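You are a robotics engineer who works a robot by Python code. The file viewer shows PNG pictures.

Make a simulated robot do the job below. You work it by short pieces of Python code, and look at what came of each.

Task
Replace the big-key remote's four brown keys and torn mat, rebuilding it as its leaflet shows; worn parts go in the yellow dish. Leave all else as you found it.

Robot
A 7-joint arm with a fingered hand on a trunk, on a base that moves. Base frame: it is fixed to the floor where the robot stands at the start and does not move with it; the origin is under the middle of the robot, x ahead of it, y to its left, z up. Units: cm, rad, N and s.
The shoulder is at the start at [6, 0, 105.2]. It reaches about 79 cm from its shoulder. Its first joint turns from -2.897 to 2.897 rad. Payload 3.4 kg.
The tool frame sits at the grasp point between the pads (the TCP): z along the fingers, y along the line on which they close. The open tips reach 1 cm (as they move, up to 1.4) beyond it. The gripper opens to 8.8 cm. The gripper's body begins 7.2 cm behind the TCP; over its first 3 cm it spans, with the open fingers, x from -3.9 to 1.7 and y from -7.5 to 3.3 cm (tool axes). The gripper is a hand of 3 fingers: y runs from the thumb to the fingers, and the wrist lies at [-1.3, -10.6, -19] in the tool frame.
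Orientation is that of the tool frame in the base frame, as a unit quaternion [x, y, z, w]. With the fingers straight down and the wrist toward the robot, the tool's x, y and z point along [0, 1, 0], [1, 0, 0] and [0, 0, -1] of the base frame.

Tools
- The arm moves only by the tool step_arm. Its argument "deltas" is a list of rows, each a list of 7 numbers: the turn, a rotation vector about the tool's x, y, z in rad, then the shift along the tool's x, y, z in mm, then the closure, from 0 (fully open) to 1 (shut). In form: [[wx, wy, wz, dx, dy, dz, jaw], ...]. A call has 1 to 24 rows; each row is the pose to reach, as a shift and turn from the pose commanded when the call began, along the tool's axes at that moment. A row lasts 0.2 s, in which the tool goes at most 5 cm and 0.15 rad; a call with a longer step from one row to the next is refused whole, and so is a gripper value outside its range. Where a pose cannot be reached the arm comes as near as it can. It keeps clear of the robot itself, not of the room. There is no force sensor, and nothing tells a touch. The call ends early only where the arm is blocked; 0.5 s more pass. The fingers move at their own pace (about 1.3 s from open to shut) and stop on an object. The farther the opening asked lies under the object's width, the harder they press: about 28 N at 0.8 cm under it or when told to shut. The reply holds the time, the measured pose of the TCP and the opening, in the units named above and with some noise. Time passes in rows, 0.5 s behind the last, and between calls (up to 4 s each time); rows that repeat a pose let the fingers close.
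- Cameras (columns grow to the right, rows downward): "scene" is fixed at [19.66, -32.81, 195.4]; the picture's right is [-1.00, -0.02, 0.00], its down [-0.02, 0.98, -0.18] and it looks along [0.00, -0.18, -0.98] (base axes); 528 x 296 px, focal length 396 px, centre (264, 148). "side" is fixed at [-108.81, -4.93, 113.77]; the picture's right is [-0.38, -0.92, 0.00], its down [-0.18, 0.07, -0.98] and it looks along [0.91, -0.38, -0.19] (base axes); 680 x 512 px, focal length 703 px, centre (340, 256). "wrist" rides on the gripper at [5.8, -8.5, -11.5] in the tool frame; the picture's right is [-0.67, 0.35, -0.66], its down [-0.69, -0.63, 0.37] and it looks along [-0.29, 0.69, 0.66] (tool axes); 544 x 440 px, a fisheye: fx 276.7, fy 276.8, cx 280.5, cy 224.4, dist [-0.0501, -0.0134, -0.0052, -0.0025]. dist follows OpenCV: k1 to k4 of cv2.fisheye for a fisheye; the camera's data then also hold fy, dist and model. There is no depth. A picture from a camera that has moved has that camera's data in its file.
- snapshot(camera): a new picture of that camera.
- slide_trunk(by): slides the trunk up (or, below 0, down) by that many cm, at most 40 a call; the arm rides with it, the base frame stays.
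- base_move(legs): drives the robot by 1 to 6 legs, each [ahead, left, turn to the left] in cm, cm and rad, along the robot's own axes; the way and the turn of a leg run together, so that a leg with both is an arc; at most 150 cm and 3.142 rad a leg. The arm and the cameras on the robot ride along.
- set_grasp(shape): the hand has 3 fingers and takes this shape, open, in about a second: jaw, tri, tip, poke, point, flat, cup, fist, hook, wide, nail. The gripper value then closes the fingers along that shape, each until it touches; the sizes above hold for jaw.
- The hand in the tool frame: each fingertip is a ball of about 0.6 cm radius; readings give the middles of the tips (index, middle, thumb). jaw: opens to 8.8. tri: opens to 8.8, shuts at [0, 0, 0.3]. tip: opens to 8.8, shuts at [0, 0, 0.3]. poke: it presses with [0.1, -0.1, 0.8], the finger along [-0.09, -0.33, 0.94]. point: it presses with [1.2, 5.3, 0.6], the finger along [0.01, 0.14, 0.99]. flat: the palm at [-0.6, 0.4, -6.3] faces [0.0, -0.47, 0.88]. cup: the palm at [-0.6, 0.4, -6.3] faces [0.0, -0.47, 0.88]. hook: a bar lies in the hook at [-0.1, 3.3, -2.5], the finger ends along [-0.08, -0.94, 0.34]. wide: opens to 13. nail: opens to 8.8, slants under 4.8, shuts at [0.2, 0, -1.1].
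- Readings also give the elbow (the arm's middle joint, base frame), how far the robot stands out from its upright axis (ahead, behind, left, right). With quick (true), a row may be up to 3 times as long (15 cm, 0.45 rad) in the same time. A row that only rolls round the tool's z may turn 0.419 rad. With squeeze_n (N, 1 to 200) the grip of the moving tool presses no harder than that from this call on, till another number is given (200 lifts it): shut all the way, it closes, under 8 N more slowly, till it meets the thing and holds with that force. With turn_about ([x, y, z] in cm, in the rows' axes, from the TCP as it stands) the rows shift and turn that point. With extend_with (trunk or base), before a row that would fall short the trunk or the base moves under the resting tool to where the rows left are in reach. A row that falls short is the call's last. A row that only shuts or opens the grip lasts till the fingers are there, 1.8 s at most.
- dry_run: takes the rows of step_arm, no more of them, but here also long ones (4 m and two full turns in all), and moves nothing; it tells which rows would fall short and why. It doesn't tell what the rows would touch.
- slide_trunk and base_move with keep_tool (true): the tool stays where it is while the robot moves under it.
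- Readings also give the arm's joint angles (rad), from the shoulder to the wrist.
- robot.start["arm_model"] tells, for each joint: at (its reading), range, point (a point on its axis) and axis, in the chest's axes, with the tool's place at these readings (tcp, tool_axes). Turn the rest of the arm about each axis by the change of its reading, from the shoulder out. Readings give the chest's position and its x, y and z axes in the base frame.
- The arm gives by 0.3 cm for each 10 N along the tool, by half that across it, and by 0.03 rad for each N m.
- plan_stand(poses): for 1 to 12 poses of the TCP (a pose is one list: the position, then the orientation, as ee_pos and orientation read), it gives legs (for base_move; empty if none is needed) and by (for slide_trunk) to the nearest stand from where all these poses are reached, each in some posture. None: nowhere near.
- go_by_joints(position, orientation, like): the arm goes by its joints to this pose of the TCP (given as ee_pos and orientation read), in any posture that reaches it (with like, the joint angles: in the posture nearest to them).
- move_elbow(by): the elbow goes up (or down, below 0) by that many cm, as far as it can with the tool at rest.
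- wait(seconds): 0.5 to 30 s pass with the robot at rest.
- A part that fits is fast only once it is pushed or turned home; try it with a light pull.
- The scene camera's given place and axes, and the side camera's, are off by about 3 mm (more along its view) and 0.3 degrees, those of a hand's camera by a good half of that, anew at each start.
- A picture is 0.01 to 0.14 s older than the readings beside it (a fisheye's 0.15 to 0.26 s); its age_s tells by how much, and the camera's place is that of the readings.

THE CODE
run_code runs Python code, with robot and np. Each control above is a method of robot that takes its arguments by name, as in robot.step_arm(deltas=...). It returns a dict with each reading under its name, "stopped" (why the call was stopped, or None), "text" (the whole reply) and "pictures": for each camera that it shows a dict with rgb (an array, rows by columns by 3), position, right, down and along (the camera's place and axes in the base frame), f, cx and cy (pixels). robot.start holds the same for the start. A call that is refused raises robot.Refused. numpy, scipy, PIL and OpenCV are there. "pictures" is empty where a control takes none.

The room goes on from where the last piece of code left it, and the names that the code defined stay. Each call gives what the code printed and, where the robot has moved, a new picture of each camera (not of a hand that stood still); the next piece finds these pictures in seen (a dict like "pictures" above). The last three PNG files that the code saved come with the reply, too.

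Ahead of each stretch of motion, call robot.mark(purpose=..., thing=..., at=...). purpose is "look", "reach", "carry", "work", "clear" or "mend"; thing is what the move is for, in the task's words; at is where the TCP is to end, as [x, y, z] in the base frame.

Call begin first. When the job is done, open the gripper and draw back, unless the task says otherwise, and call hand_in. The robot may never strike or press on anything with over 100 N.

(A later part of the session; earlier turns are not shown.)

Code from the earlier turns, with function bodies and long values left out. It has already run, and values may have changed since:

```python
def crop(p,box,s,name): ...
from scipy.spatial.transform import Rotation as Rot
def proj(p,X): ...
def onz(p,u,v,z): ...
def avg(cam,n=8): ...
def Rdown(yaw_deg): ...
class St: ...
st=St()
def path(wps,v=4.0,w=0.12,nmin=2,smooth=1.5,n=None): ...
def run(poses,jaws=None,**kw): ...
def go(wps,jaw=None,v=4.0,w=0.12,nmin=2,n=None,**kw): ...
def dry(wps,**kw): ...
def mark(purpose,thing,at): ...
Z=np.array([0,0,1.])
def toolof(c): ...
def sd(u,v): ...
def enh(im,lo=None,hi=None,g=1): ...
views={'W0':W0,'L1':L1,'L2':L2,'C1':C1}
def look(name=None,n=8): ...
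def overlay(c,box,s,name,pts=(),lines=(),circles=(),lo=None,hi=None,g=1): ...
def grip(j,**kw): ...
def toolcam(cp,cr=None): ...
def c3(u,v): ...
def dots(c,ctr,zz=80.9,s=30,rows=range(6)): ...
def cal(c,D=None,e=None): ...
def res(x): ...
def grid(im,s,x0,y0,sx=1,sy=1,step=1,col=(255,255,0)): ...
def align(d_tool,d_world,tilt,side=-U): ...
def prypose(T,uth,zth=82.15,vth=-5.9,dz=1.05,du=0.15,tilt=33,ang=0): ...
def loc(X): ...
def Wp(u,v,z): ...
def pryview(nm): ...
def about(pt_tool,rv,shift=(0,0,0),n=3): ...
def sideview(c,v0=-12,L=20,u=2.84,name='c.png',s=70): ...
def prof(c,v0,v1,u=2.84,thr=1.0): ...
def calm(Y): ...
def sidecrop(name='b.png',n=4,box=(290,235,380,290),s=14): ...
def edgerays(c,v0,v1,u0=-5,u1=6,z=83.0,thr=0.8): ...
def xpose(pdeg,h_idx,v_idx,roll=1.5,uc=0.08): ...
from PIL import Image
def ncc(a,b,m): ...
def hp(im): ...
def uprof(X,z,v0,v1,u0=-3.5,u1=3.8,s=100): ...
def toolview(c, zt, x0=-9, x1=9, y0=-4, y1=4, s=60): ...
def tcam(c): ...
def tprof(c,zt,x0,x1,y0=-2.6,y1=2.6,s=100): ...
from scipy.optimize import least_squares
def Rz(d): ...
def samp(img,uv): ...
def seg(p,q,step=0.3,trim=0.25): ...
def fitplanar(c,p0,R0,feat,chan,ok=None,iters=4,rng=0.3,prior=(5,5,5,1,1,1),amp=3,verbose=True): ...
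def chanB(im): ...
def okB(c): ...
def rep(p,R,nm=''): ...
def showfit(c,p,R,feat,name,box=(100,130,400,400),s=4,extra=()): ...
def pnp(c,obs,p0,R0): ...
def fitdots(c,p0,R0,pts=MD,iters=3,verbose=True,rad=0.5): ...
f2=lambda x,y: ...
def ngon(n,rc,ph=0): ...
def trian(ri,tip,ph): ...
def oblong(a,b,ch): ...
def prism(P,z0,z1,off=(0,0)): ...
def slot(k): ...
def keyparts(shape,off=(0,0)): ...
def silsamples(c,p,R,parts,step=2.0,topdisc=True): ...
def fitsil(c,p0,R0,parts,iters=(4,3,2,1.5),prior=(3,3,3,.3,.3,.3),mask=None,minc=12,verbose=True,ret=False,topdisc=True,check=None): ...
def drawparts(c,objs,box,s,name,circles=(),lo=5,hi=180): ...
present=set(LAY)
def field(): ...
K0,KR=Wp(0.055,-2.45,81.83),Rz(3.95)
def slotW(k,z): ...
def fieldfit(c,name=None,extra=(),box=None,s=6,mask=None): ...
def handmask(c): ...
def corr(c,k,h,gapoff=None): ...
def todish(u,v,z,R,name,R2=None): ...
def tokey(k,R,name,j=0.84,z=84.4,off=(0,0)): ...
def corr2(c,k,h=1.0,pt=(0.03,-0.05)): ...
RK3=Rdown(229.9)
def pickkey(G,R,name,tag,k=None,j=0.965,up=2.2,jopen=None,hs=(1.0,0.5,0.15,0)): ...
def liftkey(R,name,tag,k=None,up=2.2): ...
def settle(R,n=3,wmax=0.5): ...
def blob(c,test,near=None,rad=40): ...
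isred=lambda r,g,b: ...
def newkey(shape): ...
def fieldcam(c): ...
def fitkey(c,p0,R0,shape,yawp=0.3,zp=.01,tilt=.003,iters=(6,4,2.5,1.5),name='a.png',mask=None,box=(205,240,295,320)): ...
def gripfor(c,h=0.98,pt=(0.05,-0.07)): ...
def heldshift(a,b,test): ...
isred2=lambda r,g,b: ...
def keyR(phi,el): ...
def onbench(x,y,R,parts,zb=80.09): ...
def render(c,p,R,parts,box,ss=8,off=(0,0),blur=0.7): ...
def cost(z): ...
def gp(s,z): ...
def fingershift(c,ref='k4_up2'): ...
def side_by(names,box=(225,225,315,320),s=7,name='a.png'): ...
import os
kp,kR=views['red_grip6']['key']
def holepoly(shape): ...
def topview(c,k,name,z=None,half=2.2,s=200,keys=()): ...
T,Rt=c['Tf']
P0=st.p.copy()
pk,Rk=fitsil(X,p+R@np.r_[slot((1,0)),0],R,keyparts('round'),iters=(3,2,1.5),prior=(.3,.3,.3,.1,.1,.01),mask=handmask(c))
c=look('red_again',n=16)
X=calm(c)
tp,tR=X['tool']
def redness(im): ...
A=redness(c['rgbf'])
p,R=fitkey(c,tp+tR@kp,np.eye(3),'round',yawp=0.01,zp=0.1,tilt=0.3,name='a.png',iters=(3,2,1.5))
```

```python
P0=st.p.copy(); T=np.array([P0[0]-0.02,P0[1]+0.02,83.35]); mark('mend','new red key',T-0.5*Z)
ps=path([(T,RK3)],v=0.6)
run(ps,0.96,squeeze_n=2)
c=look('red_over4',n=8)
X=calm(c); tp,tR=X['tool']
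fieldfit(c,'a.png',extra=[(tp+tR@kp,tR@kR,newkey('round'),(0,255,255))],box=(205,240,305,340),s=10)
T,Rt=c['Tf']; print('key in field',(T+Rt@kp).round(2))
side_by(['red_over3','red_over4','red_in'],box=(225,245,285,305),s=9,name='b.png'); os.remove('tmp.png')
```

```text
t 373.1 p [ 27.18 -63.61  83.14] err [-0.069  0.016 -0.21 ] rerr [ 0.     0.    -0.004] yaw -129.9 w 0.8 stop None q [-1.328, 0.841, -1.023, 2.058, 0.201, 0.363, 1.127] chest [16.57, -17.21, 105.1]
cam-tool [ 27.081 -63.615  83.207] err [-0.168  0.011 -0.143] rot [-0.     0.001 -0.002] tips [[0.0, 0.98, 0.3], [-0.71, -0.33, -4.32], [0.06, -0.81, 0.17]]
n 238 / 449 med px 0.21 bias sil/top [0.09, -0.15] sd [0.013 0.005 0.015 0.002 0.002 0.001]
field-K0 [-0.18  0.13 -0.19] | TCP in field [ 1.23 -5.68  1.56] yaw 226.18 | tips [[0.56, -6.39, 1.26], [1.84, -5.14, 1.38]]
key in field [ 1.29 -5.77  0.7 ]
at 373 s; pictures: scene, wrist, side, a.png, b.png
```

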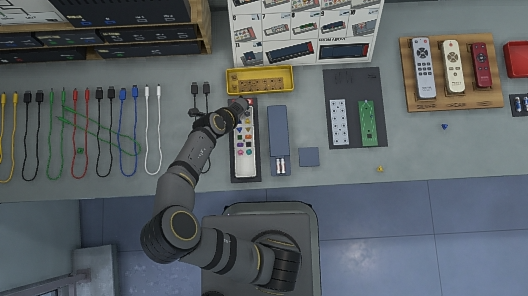

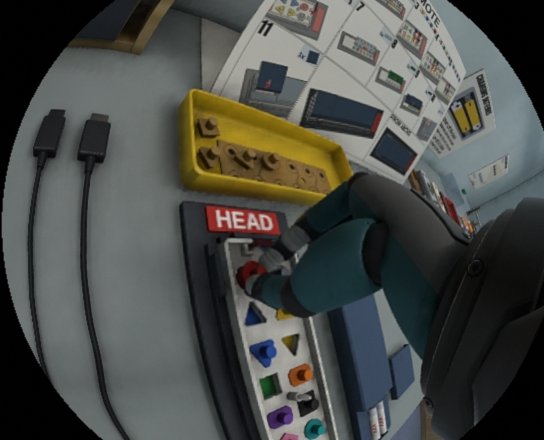

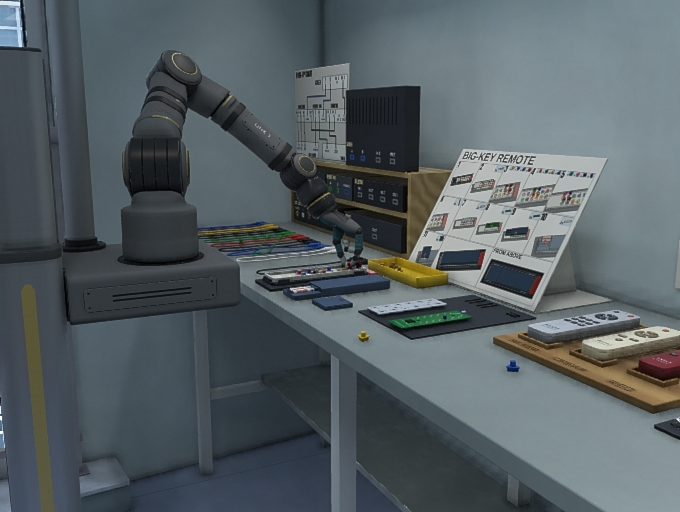

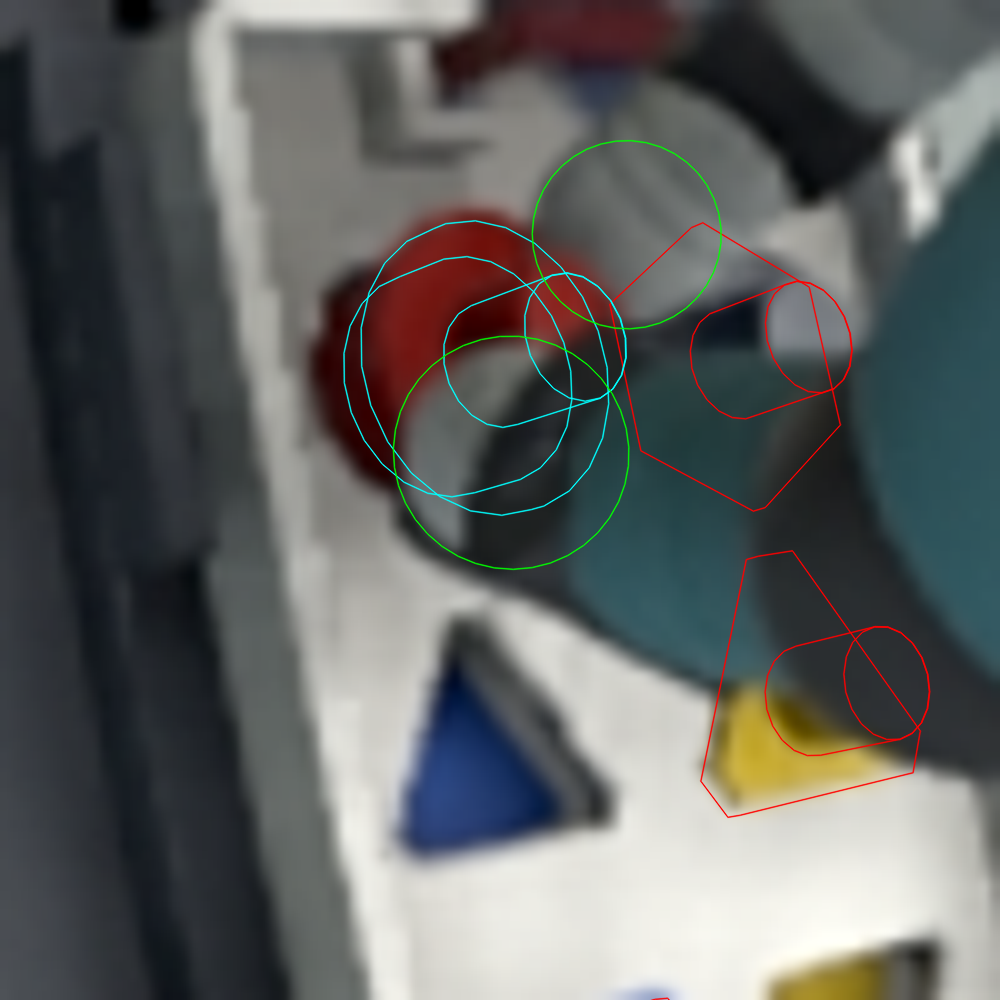

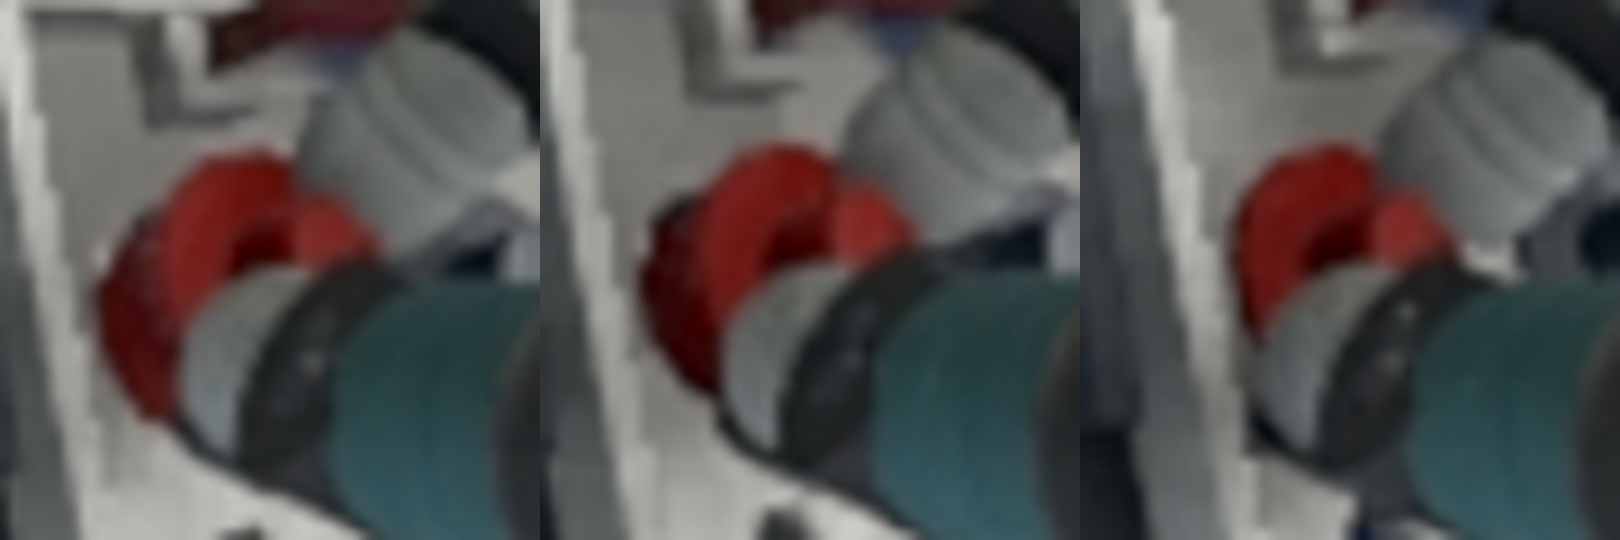

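```python
P0=st.p.copy()
run([(P0+np.array([0,0,-h]),RK3) for h in(0.15,0.32,0.46,0.53)])
mark('clear','new red key',st.p+2.2*Z)
grip(0.845)
c=look('red_open2',n=8); X=calm(c)
fieldfit(c,None); p,R=c['fieldpose']
drawparts(X,[(p,R,field(),(255,0,0)),(p+R@np.r_[slot((1,0)),0],R,keyparts('round'),(0,255,255))],(205,240,305,340),10,'a.png')
side_by(['red_in','red_open','red_open2'],box=(225,245,285,305),s=9,name='b.png'); os.remove('tmp.png')
```

```text
t 374.0 p [ 27.19 -63.67  82.58] err [-0.059 -0.044 -0.24 ] rerr [ 0.     0.    -0.004] yaw -129.9 w 0.8 stop None q [-1.319, 0.853, -1.009, 2.054, 0.206, 0.353, 1.131] chest [16.57, -17.21, 105.1]
t 375.2 p [ 27.19 -63.67  82.58] err [-0.059 -0.044 -0.24 ] rerr [ 0.     0.    -0.004] yaw -129.9 w 1.42 stop None q [-1.319, 0.853, -1.009, 2.054, 0.206, 0.353, 1.131] chest [16.57, -17.21, 105.1]
cam-tool [ 27.043 -63.699  82.655] err [-0.206 -0.073 -0.165] rot [ 0.002  0.001 -0.002] tips [[0.09, 1.29, 0.32], [-0.77, -0.25, -4.1], [0.03, -1.21, 0.31]]
n 248 / 454 med px 0.21 bias sil/top [0.09, -0.29] sd [0.011 0.004 0.012 0.001 0.002 0.001]
field-K0 [-0.16  0.01 -0.15] | TCP in field [ 1.19 -5.64  0.96] yaw 226.0 | tips [[0.36, -6.63, 0.64], [2.05, -4.79, 0.65]]
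at 375 s; pictures: scene, wrist, side, a.png, b.png
```

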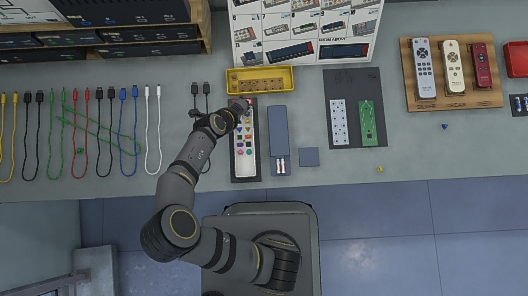

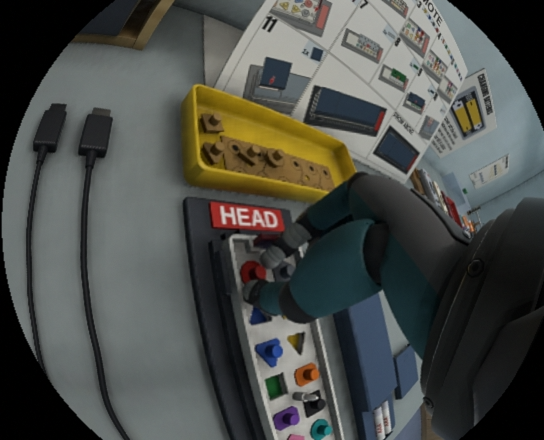

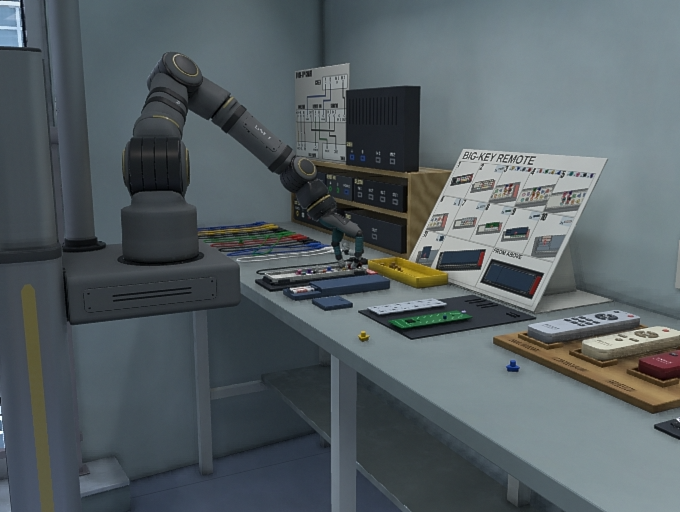

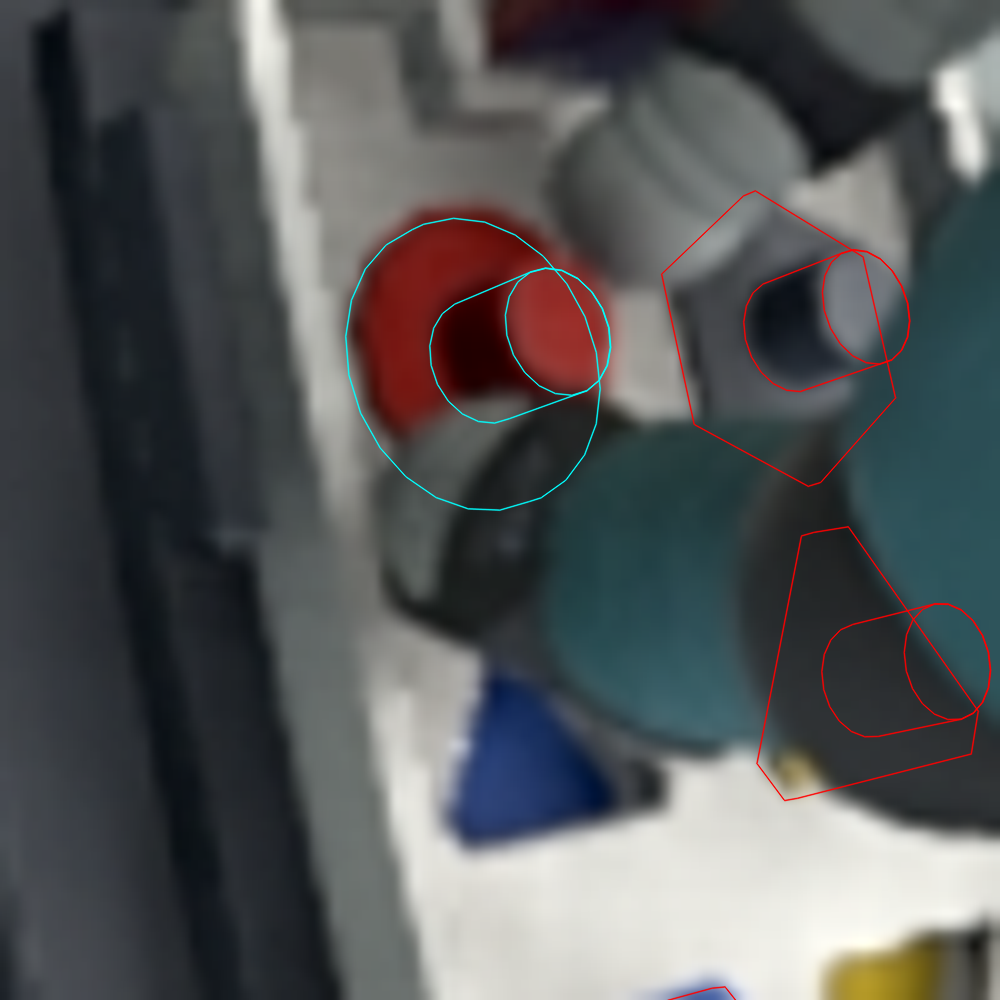

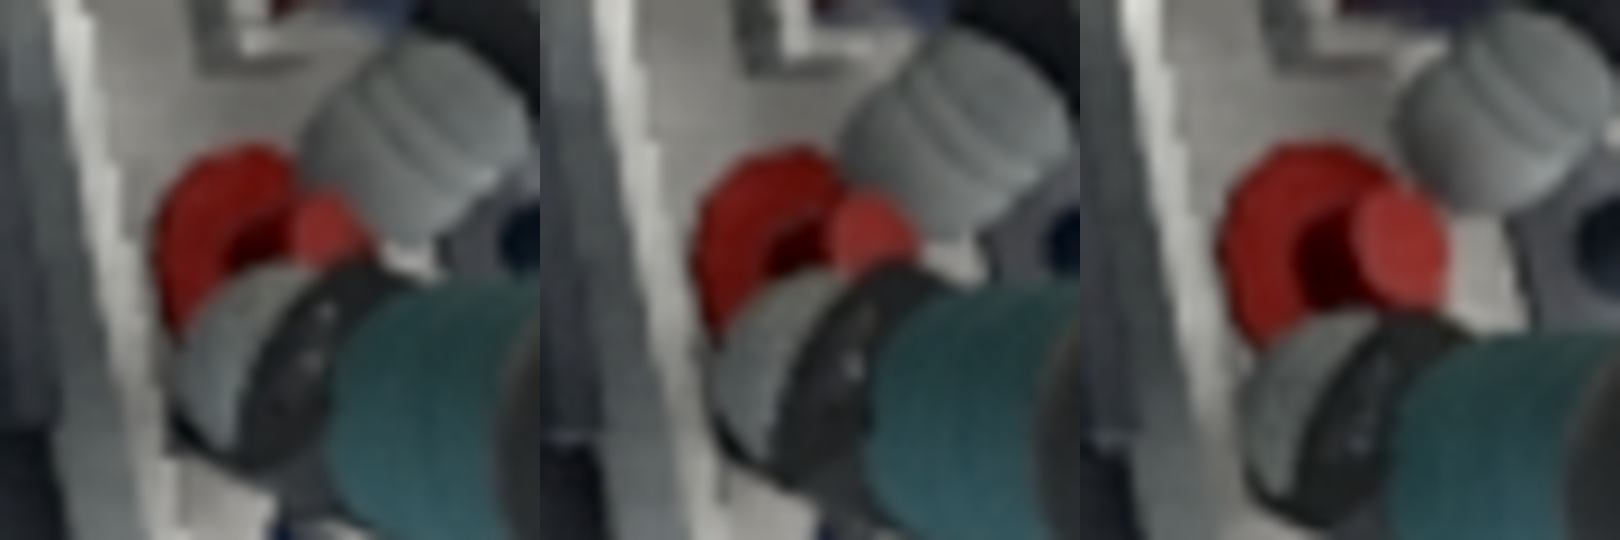

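```python
present.add((1,0))
SC=avg('scene',48); SD=avg('side',48)
KP={'blue':np.array([-34.05,-61.45,80.57]),'yellow':np.array([-14.4,-48.2,80.57]),'green':np.array([74.25,-52.4,80.57])}
ims=[]
for nm,p in KP.items():
    row=[]
    for cam in(SC,SD):
        u,v=proj(cam,p).round().astype(int); print(nm,u,v)
        row.append(np.array(crop(enh(cam['rgbf'],0,200,0.9),(u-14,v-14,u+14,v+14),16,'tmp.png')))
    ims.append(np.vstack(row))
Image.fromarray(np.hstack(ims)).save('a.png'); os.remove('tmp.png')
```

```text
blue 446 127
blue 513 367
yellow 382 170
yellow 364 338
green 80 151
green 242 243
at 375 s; pictures: a.png
```

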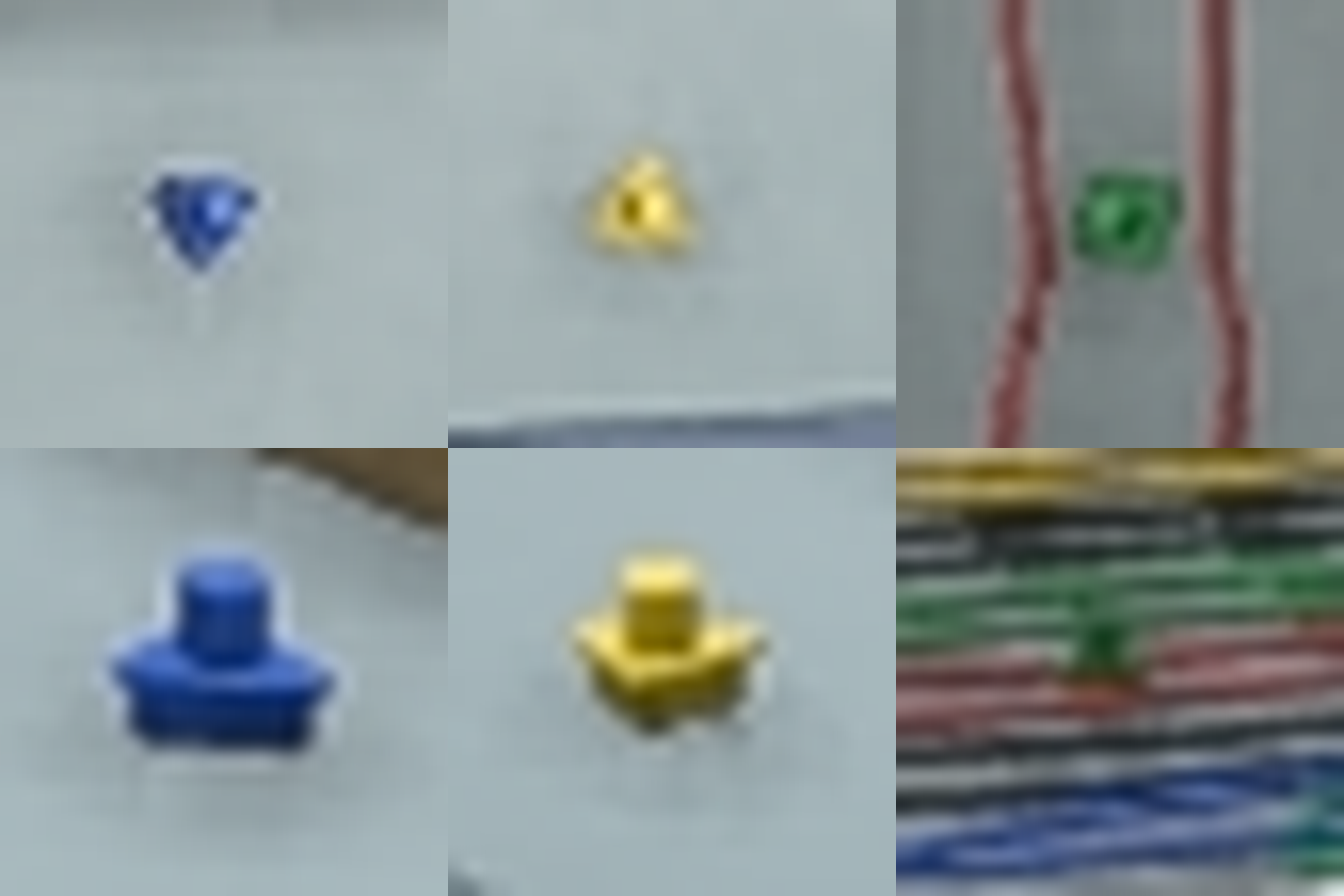

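```python
def synthfit(cam,p,shape,chan,yaws,half=9):
    u,v=proj(cam,p).round().astype(int); box=np.array([u-half,v-half,u+half,v+half]); A=chan(cam['rgbf'][box[1]:box[3],box[0]:box[2]])
    best=[]
    for y0 in yaws:
        def res(z):
            M=render(cam,p,Rz(z[2]),newkey(shape),box,off=z[:2],blur=abs(z[3])+0.3); Dm=np.c_[M.ravel(),np.ones(M.size)]
            k=np.linalg.lstsq(Dm,A.ravel(),rcond=None)[0]; return Dm@k-A.ravel()
        so=least_squares(res,[-1,-.5,y0,0.4],jac=lambda z:np.stack([(res(z+d)-res(z-d))/(2*d.sum()) for d in np.diag([.15,.15,3,.08])],1))
        best.append((so.cost,so.x))
    best.sort(key=lambda b:b[0]); return best[0]
chb=lambda im:np.log((im[...,2]+15)/(im[...,0]+15))
chy=lambda im:im[...,:2].mean(-1)-im[...,2]
chg=lambda im:im[...,1]-im[...,[0,2]].mean(-1)
for nm,sh,ch,ys in(('blue','triH',chb,(45,60,75)),('blue','triH',lambda im:im[...,0],(45,60,75)),('yellow','triT',chy,(45,60,75)),('yellow','triT',lambda im:im[...,2],(45,60,75)),('green','sq',chg,(0,15,30,-15))):
    for cam,h in((SC,8),(SD,11)):
        if nm=='green' and cam is SD: continue
        cst,z=synthfit(cam,KP[nm],sh,ch,ys,half=5 if nm=='green' else h); print(nm,cam is SC,round(cst,2),z.round(2), onz(cam,*(proj(cam,KP[nm])+z[:2]),80.57).round(2))
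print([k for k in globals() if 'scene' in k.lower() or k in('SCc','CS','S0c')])
```

```text
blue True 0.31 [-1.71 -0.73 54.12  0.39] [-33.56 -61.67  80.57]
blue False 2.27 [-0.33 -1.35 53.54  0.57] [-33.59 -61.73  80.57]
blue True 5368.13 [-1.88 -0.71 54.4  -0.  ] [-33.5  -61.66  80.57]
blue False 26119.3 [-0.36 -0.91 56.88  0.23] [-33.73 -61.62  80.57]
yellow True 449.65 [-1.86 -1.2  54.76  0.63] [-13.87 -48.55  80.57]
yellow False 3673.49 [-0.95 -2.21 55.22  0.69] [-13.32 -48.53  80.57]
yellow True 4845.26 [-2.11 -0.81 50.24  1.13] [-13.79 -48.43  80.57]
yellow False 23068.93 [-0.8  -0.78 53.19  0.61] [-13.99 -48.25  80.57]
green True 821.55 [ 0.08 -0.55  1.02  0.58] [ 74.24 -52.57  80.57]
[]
at 375 s; pictures: none, as the robot has not moved
```

```python
RB=Rdown(224.0); PBk=np.array([-34.05,-61.45,83.2])
P=st.p.copy()
wps=[(P+np.array([0,0,1.6]),RK3),(P+np.array([-1.5,0.3,3.4]),RK3),(np.array([10,-61.5,87.5]),RK3),(np.array([-22,-60.5,87.0]),RB),(PBk+np.array([1.2,0.3,1.8]),RB),(PBk,RB)]
r=dry(wps,v=4.0)
ps=path(wps,v=4.0); print(len(ps)); print(np.round([p for p,_ in ps],1))
```

```text
19 every row is in reach
fingertips at the last pose, as now bent (base frame): [[-35.0, -62.5, 82.8], [-34.4, -60.8, 87.2], [-33.3, -60.7, 82.9]]
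19
[[ 27.2 -63.6  84.2]
 [ 25.5 -63.3  86.3]
 [ 22.3 -62.8  86.8]
 [ 18.5 -62.3  87.2]
 [ 14.5 -61.8  87.4]
 [ 10.5 -61.5  87.5]
 [  6.8 -61.3  87.5]
 [  3.  -61.2  87.5]
 [ -0.8 -61.   87.4]
 [ -4.6 -60.8  87.4]
 [ -8.4 -60.7  87.3]
 [-12.2 -60.6  87.3]
 [-15.9 -60.5  87.2]
 [-19.7 -60.5  87.1]
 [-23.5 -60.5  86.9]
 [-27.5 -60.7  86.5]
 [-31.2 -61.   85.7]
 [-33.4 -61.3  84.5]
 [-34.  -61.4  83.2]]
at 375 s; pictures: scene, wrist, side
```

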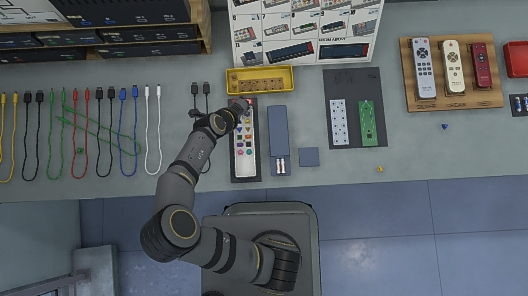

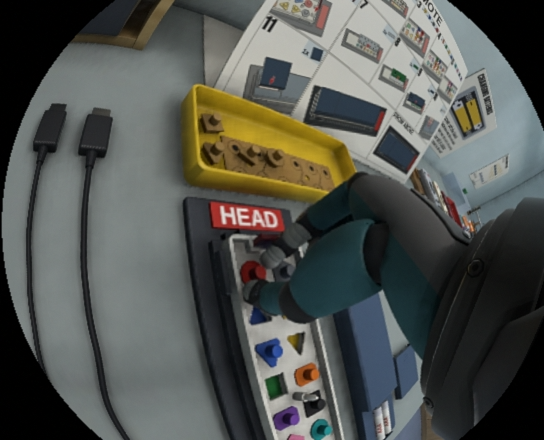

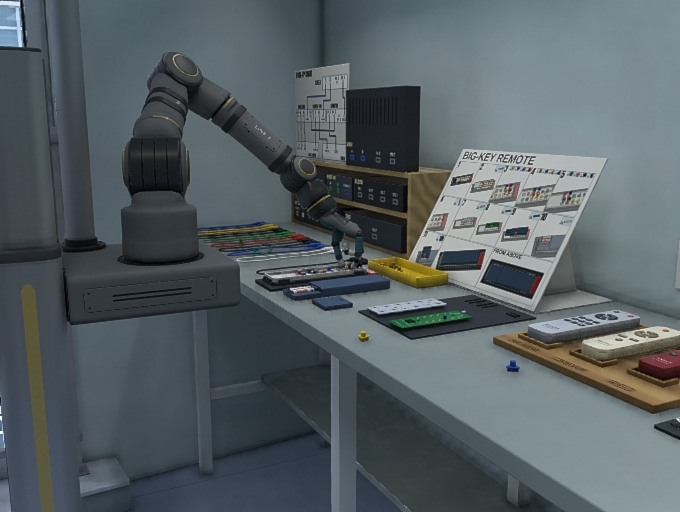

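```python
def pathfrom(p,R,wps,**kw):
    sp,sR=st.p,st.R; st.p,st.R=np.array(p,float),R
    try: return path(wps,**kw)
    finally: st.p,st.R=sp,sR
P=st.p.copy()
pre=[(P+h*Z,RK3) for h in(0.35,0.95,1.8)]
mark('clear','new red key',P+1.8*Z)
ps=pathfrom(P+1.8*Z,RK3,[(P+np.array([-1.8,0.3,3.6]),RK3),(np.array([10,-61.5,87.5]),RK3),(np.array([-22,-60.5,87.0]),RB),(PBk+np.array([1.2,0.3,1.6]),RB),(PBk,RB)],v=3.8)
mark('reach','new blue key',[-34.05,-61.45,81.5])
run(pre+ps,0.845)
c=look('blue_above',n=8)
X=calm(c); print(proj(X,KP['blue']))
p,R=fitkey(c,KP['blue'],Rz(54.3),'triH',name='a.png',box=(195,245,285,325))
S=avg('scene',8); crop(S,(225,95,265,185),10,'b.png')
```

```text
t 381.0 p [-34.07 -61.56  83.07] err [-0.02 -0.11 -0.13] rerr [ 0.004  0.    -0.002] yaw -135.9 w 1.53 stop None q [1.136, 1.096, 0.243, 1.0, -0.157, 0.433, -0.131] chest [16.38, -17.11, 105.2]
cam-tool [-34.022 -61.421  83.074] err [ 0.028  0.029 -0.126] rot [ 0.004 -0.002 -0.002] tips [[0.09, 1.29, 0.32], [-0.73, -0.31, -4.02], [-0.03, -1.33, 0.19]]
[239.816 283.456]
n 28 / 56 med px 0.19 bias sil/top [-0.12, 0.87] sd [0.01  0.006 0.01  0.003 0.003 0.012]
key [-34.2  -61.43  80.57] yaw [55.9 -0.1  0. ] in tool [-0.15  0.08  2.5 ]
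at 381 s; pictures: scene, wrist, side, a.png, b.png
```

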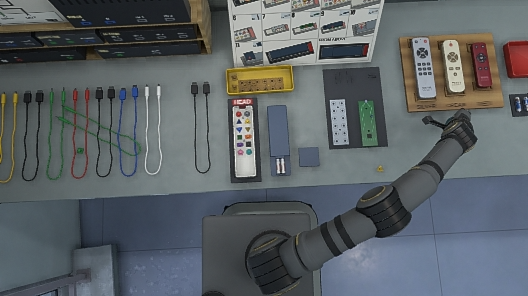

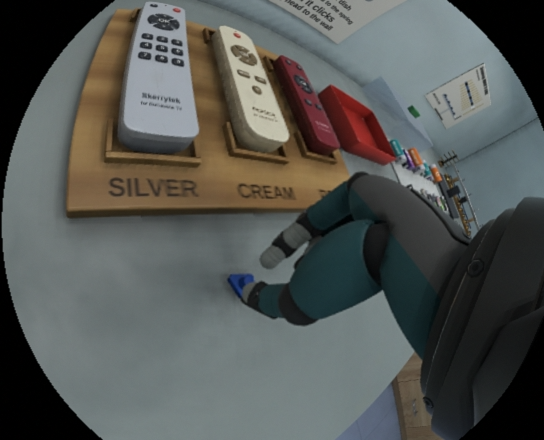

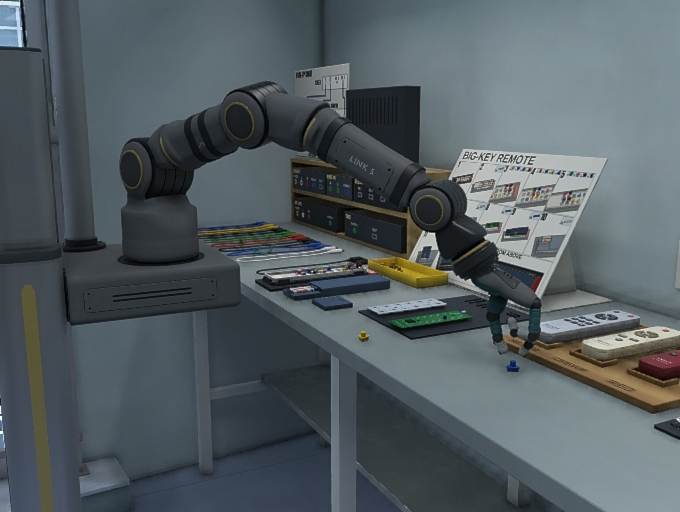

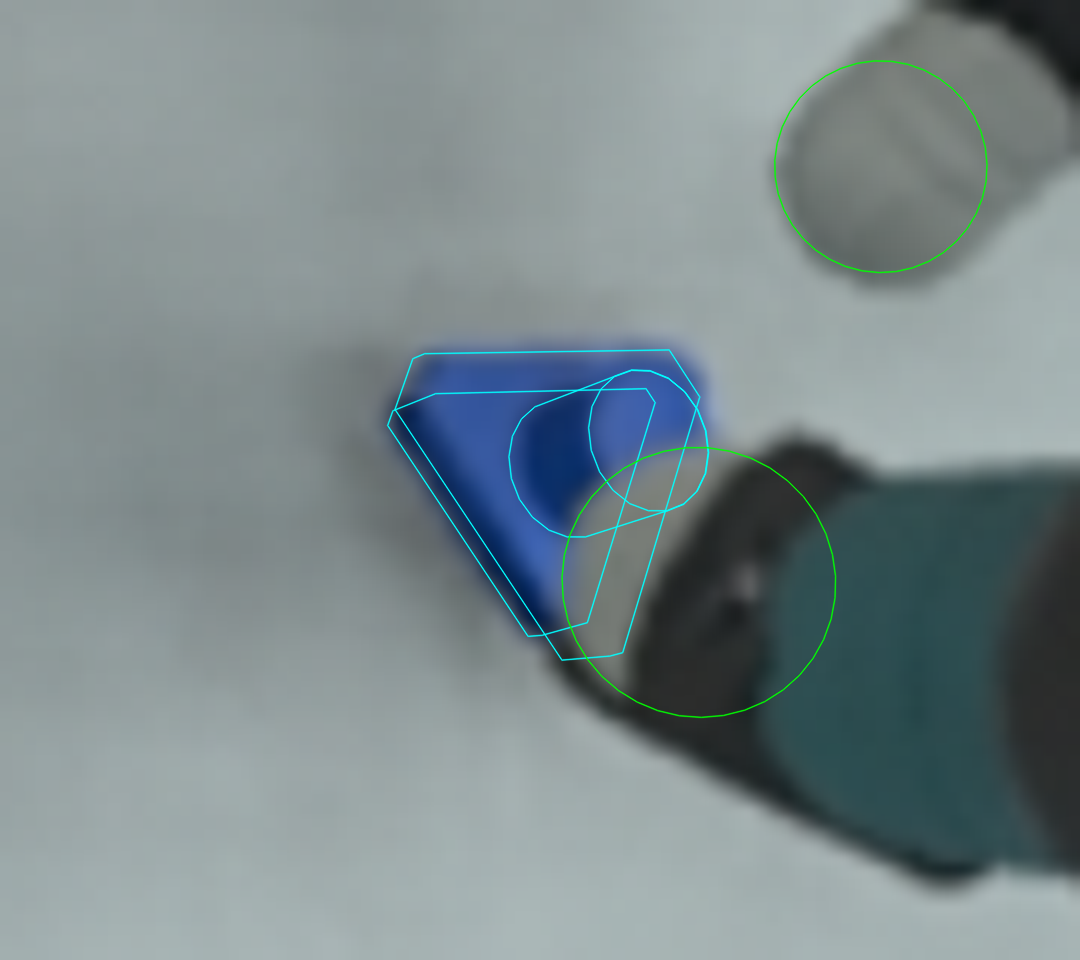

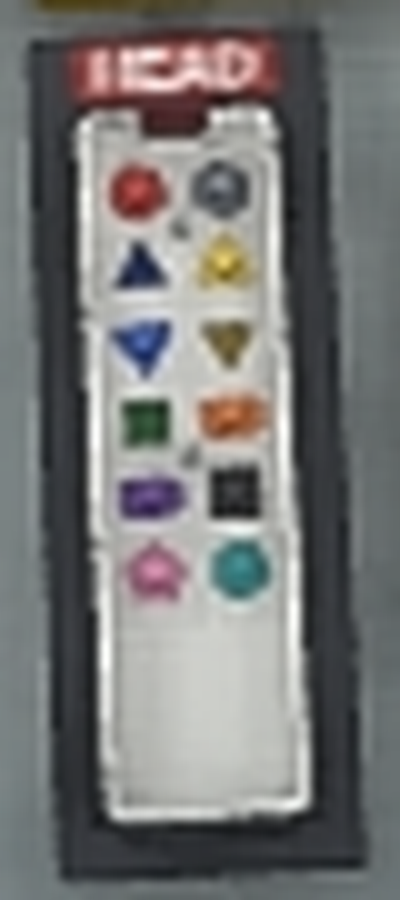

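```python
G=gripfor(c,h=0.95,pt=(0.06,0.0)); print(G)
mark('reach','new blue key',G)
go([(G+1.0*Z,RB),(G,RB)],v=0.7)
c=look('blue_down',n=8)
p,R=fitkey(c,p,R,'triH',name='a.png',box=(215,240,305,320))
Sd=avg('side',16); u,v=proj(Sd,p).round().astype(int); crop(enh(Sd['rgbf'],0,200,0.9),(u-25,v-35,u+25,v+12),18,'b.png'); views['blue_down']['side']=Sd
```

```text
[-34.254 -61.352  81.649]
t 382.4 p [-34.28 -61.33  81.37] err [-0.026  0.022 -0.279] rerr [ 0.004  0.    -0.002] yaw -135.9 w 1.53 stop None q [1.138, 1.138, 0.243, 0.976, -0.157, 0.415, -0.141] chest [16.38, -17.12, 105.2]
cam-tool [-34.262 -61.367  81.439] err [-0.008 -0.015 -0.21 ] rot [ 0.002  0.001 -0.002] tips [[0.09, 1.29, 0.32], [-0.73, -0.31, -4.02], [-0.03, -1.33, 0.19]]
n 27 / 58 med px 0.09 bias sil/top [-0.08, 0.03] sd [0.011 0.006 0.01  0.003 0.003 0.014]
key [-34.11 -61.39  80.57] yaw [56.6 -0.1  0. ] in tool [ 0.14 -0.08  0.83]
at 382 s; pictures: scene, wrist, side, a.png, b.png
```

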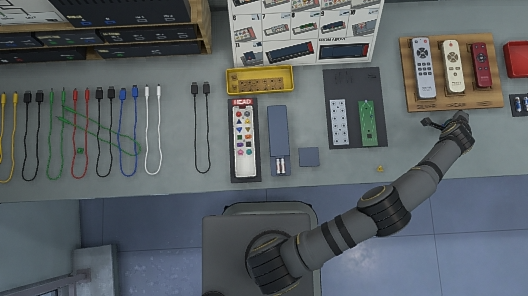

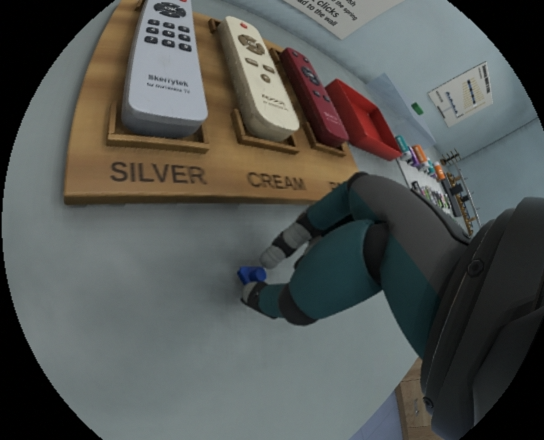

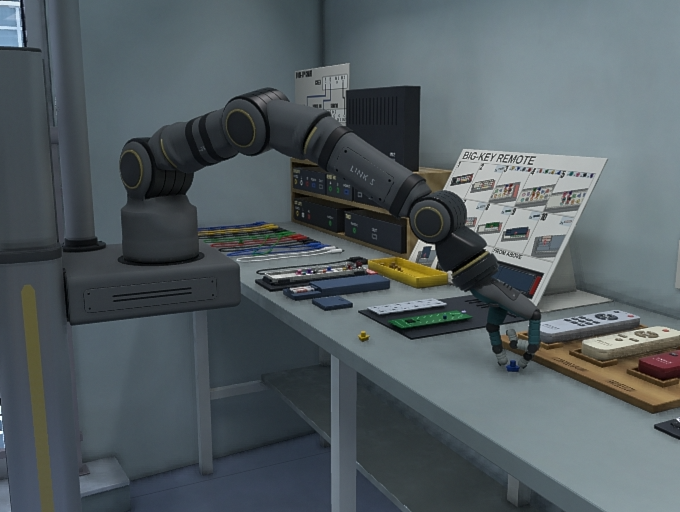

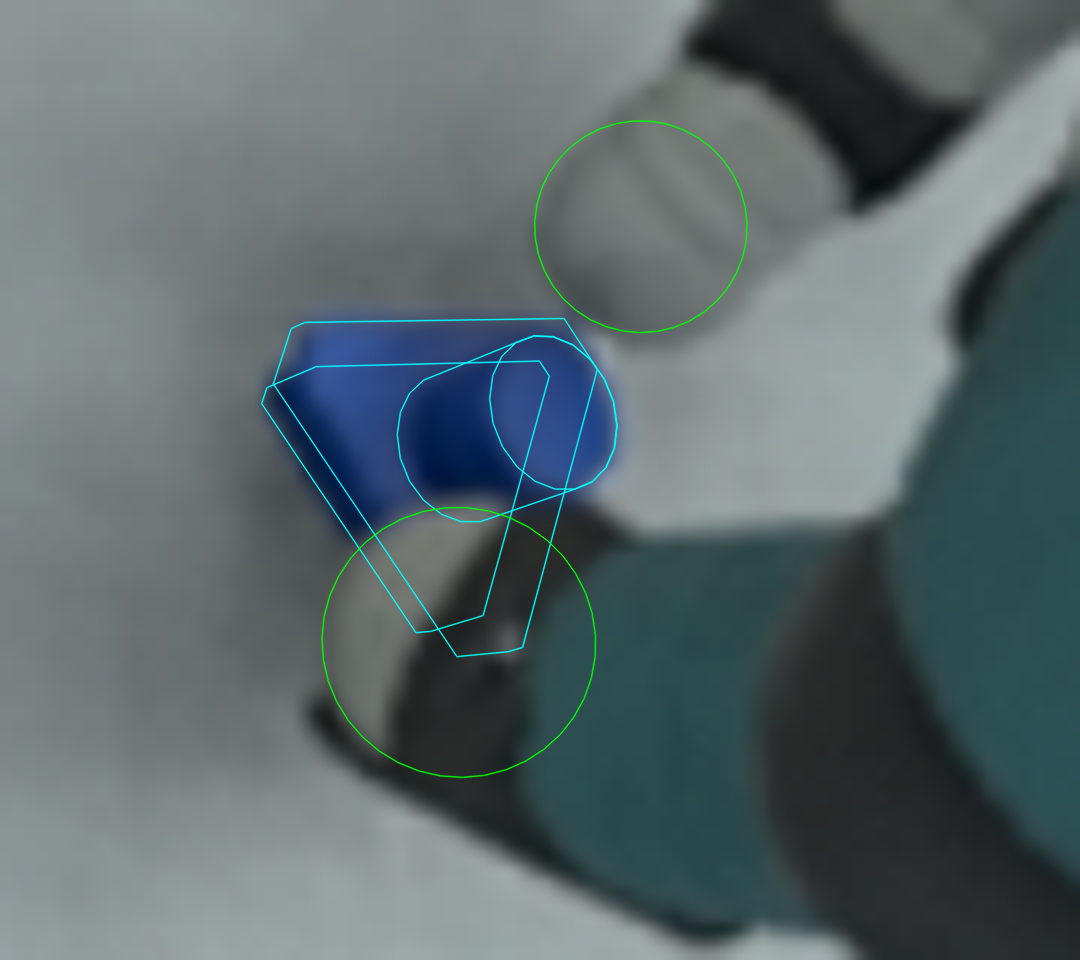

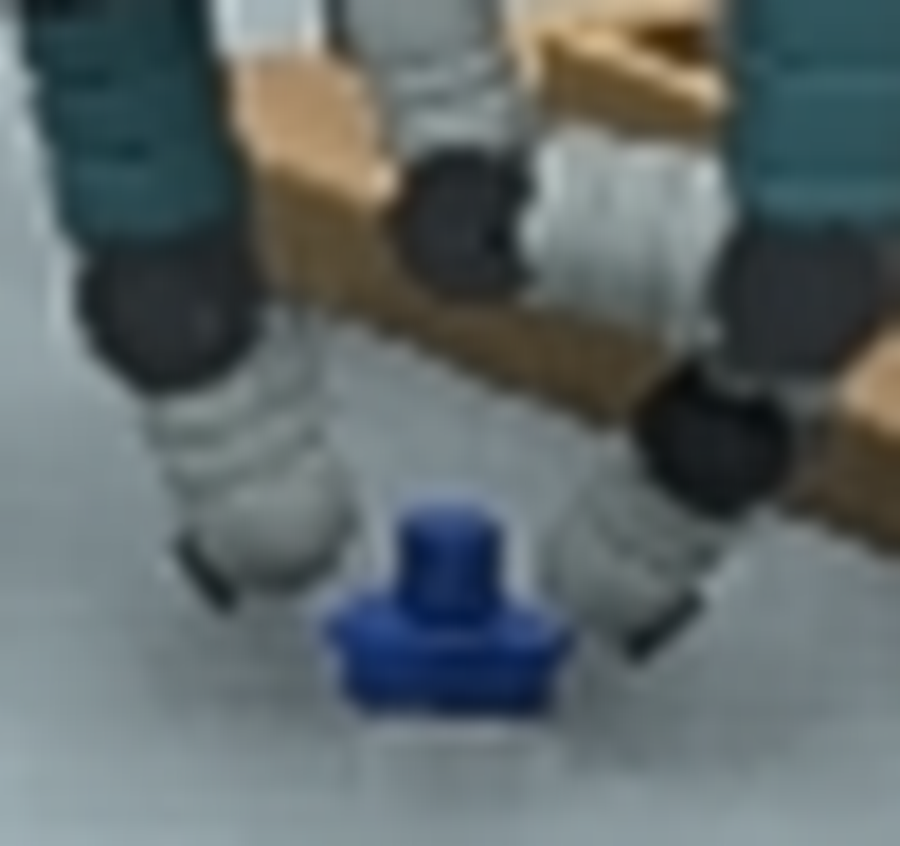

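```python
grip(0.98,squeeze_n=2.5)
c=look('blue_grip',n=6)
p,R=fitkey(c,p,R,'triH',name=None)
G=st.p.copy(); mark('carry','new blue key',G+0.7*Z)
run([(G+h*Z,RB) for h in(0.15,0.35,0.55,0.7)])
c=look('blue_up',n=8); X=calm(c); tp,tR=X['tool']
kp0,kR0=views['blue_grip']['key']
p,R=fitkey(c,tp+tR@kp0,tR@kR0,'triH',name='a.png',box=(215,240,305,320),zp=0.02,tilt=0.05)
Sd=avg('side',16); u,v=proj(Sd,p).round().astype(int); crop(enh(Sd['rgbf'],0,200,0.9),(u-25,v-35,u+25,v+12),18,'b.png'); views['blue_up']['side']=Sd
print(fingershift(c))
```

```text
t 383.6 p [-34.29 -61.33  81.41] err [-0.036  0.022 -0.239] rerr [ 0.002 -0.001 -0.002] yaw -135.9 w 0.63 stop None q [1.138, 1.138, 0.243, 0.976, -0.157, 0.415, -0.141] chest [16.38, -17.11, 105.2]
cam-tool [-34.266 -61.371  81.473] err [-0.012 -0.019 -0.176] rot [ 0.001  0.001 -0.002] tips [[0.12, 0.81, 0.47], [-0.7, -0.34, -4.31], [0.02, -0.92, 0.19]]
n 12 / 59 med px 0.11 bias sil/top [-0.04, None] sd [0.016 0.015 0.01  0.003 0.003 0.033]
key [-34.17 -61.34  80.57] yaw [54.1 -0.1  0. ] in tool [ 0.07 -0.09  0.87]
t 384.9 p [-34.28 -61.47  82.3 ] err [-0.026 -0.118 -0.049] rerr [ 0.002 -0.001 -0.002] yaw -135.9 w 0.63 stop None q [1.136, 1.124, 0.243, 0.974, -0.155, 0.429, -0.14] chest [16.38, -17.12, 105.2]
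cam-tool [-34.316 -61.447  82.234] err [-0.063 -0.096 -0.115] rot [ 0.005  0.    -0.003] tips [[0.12, 0.81, 0.47], [-0.7, -0.34, -4.31], [0.02, -0.92, 0.19]]
n 12 / 59 med px 0.12 bias sil/top [-0.09, None] sd [0.023 0.016 0.02  0.037 0.043 0.034]
key [-34.18 -61.45  81.4 ] yaw [56.9 -2.5 -2.5] in tool [ 0.08 -0.09  0.87]
(array([[ 0.615, -1.938],
       [-0.651,  1.656]]), np.float64(0.2416279117411))
at 385 s; pictures: scene, wrist, side, a.png, b.png
```

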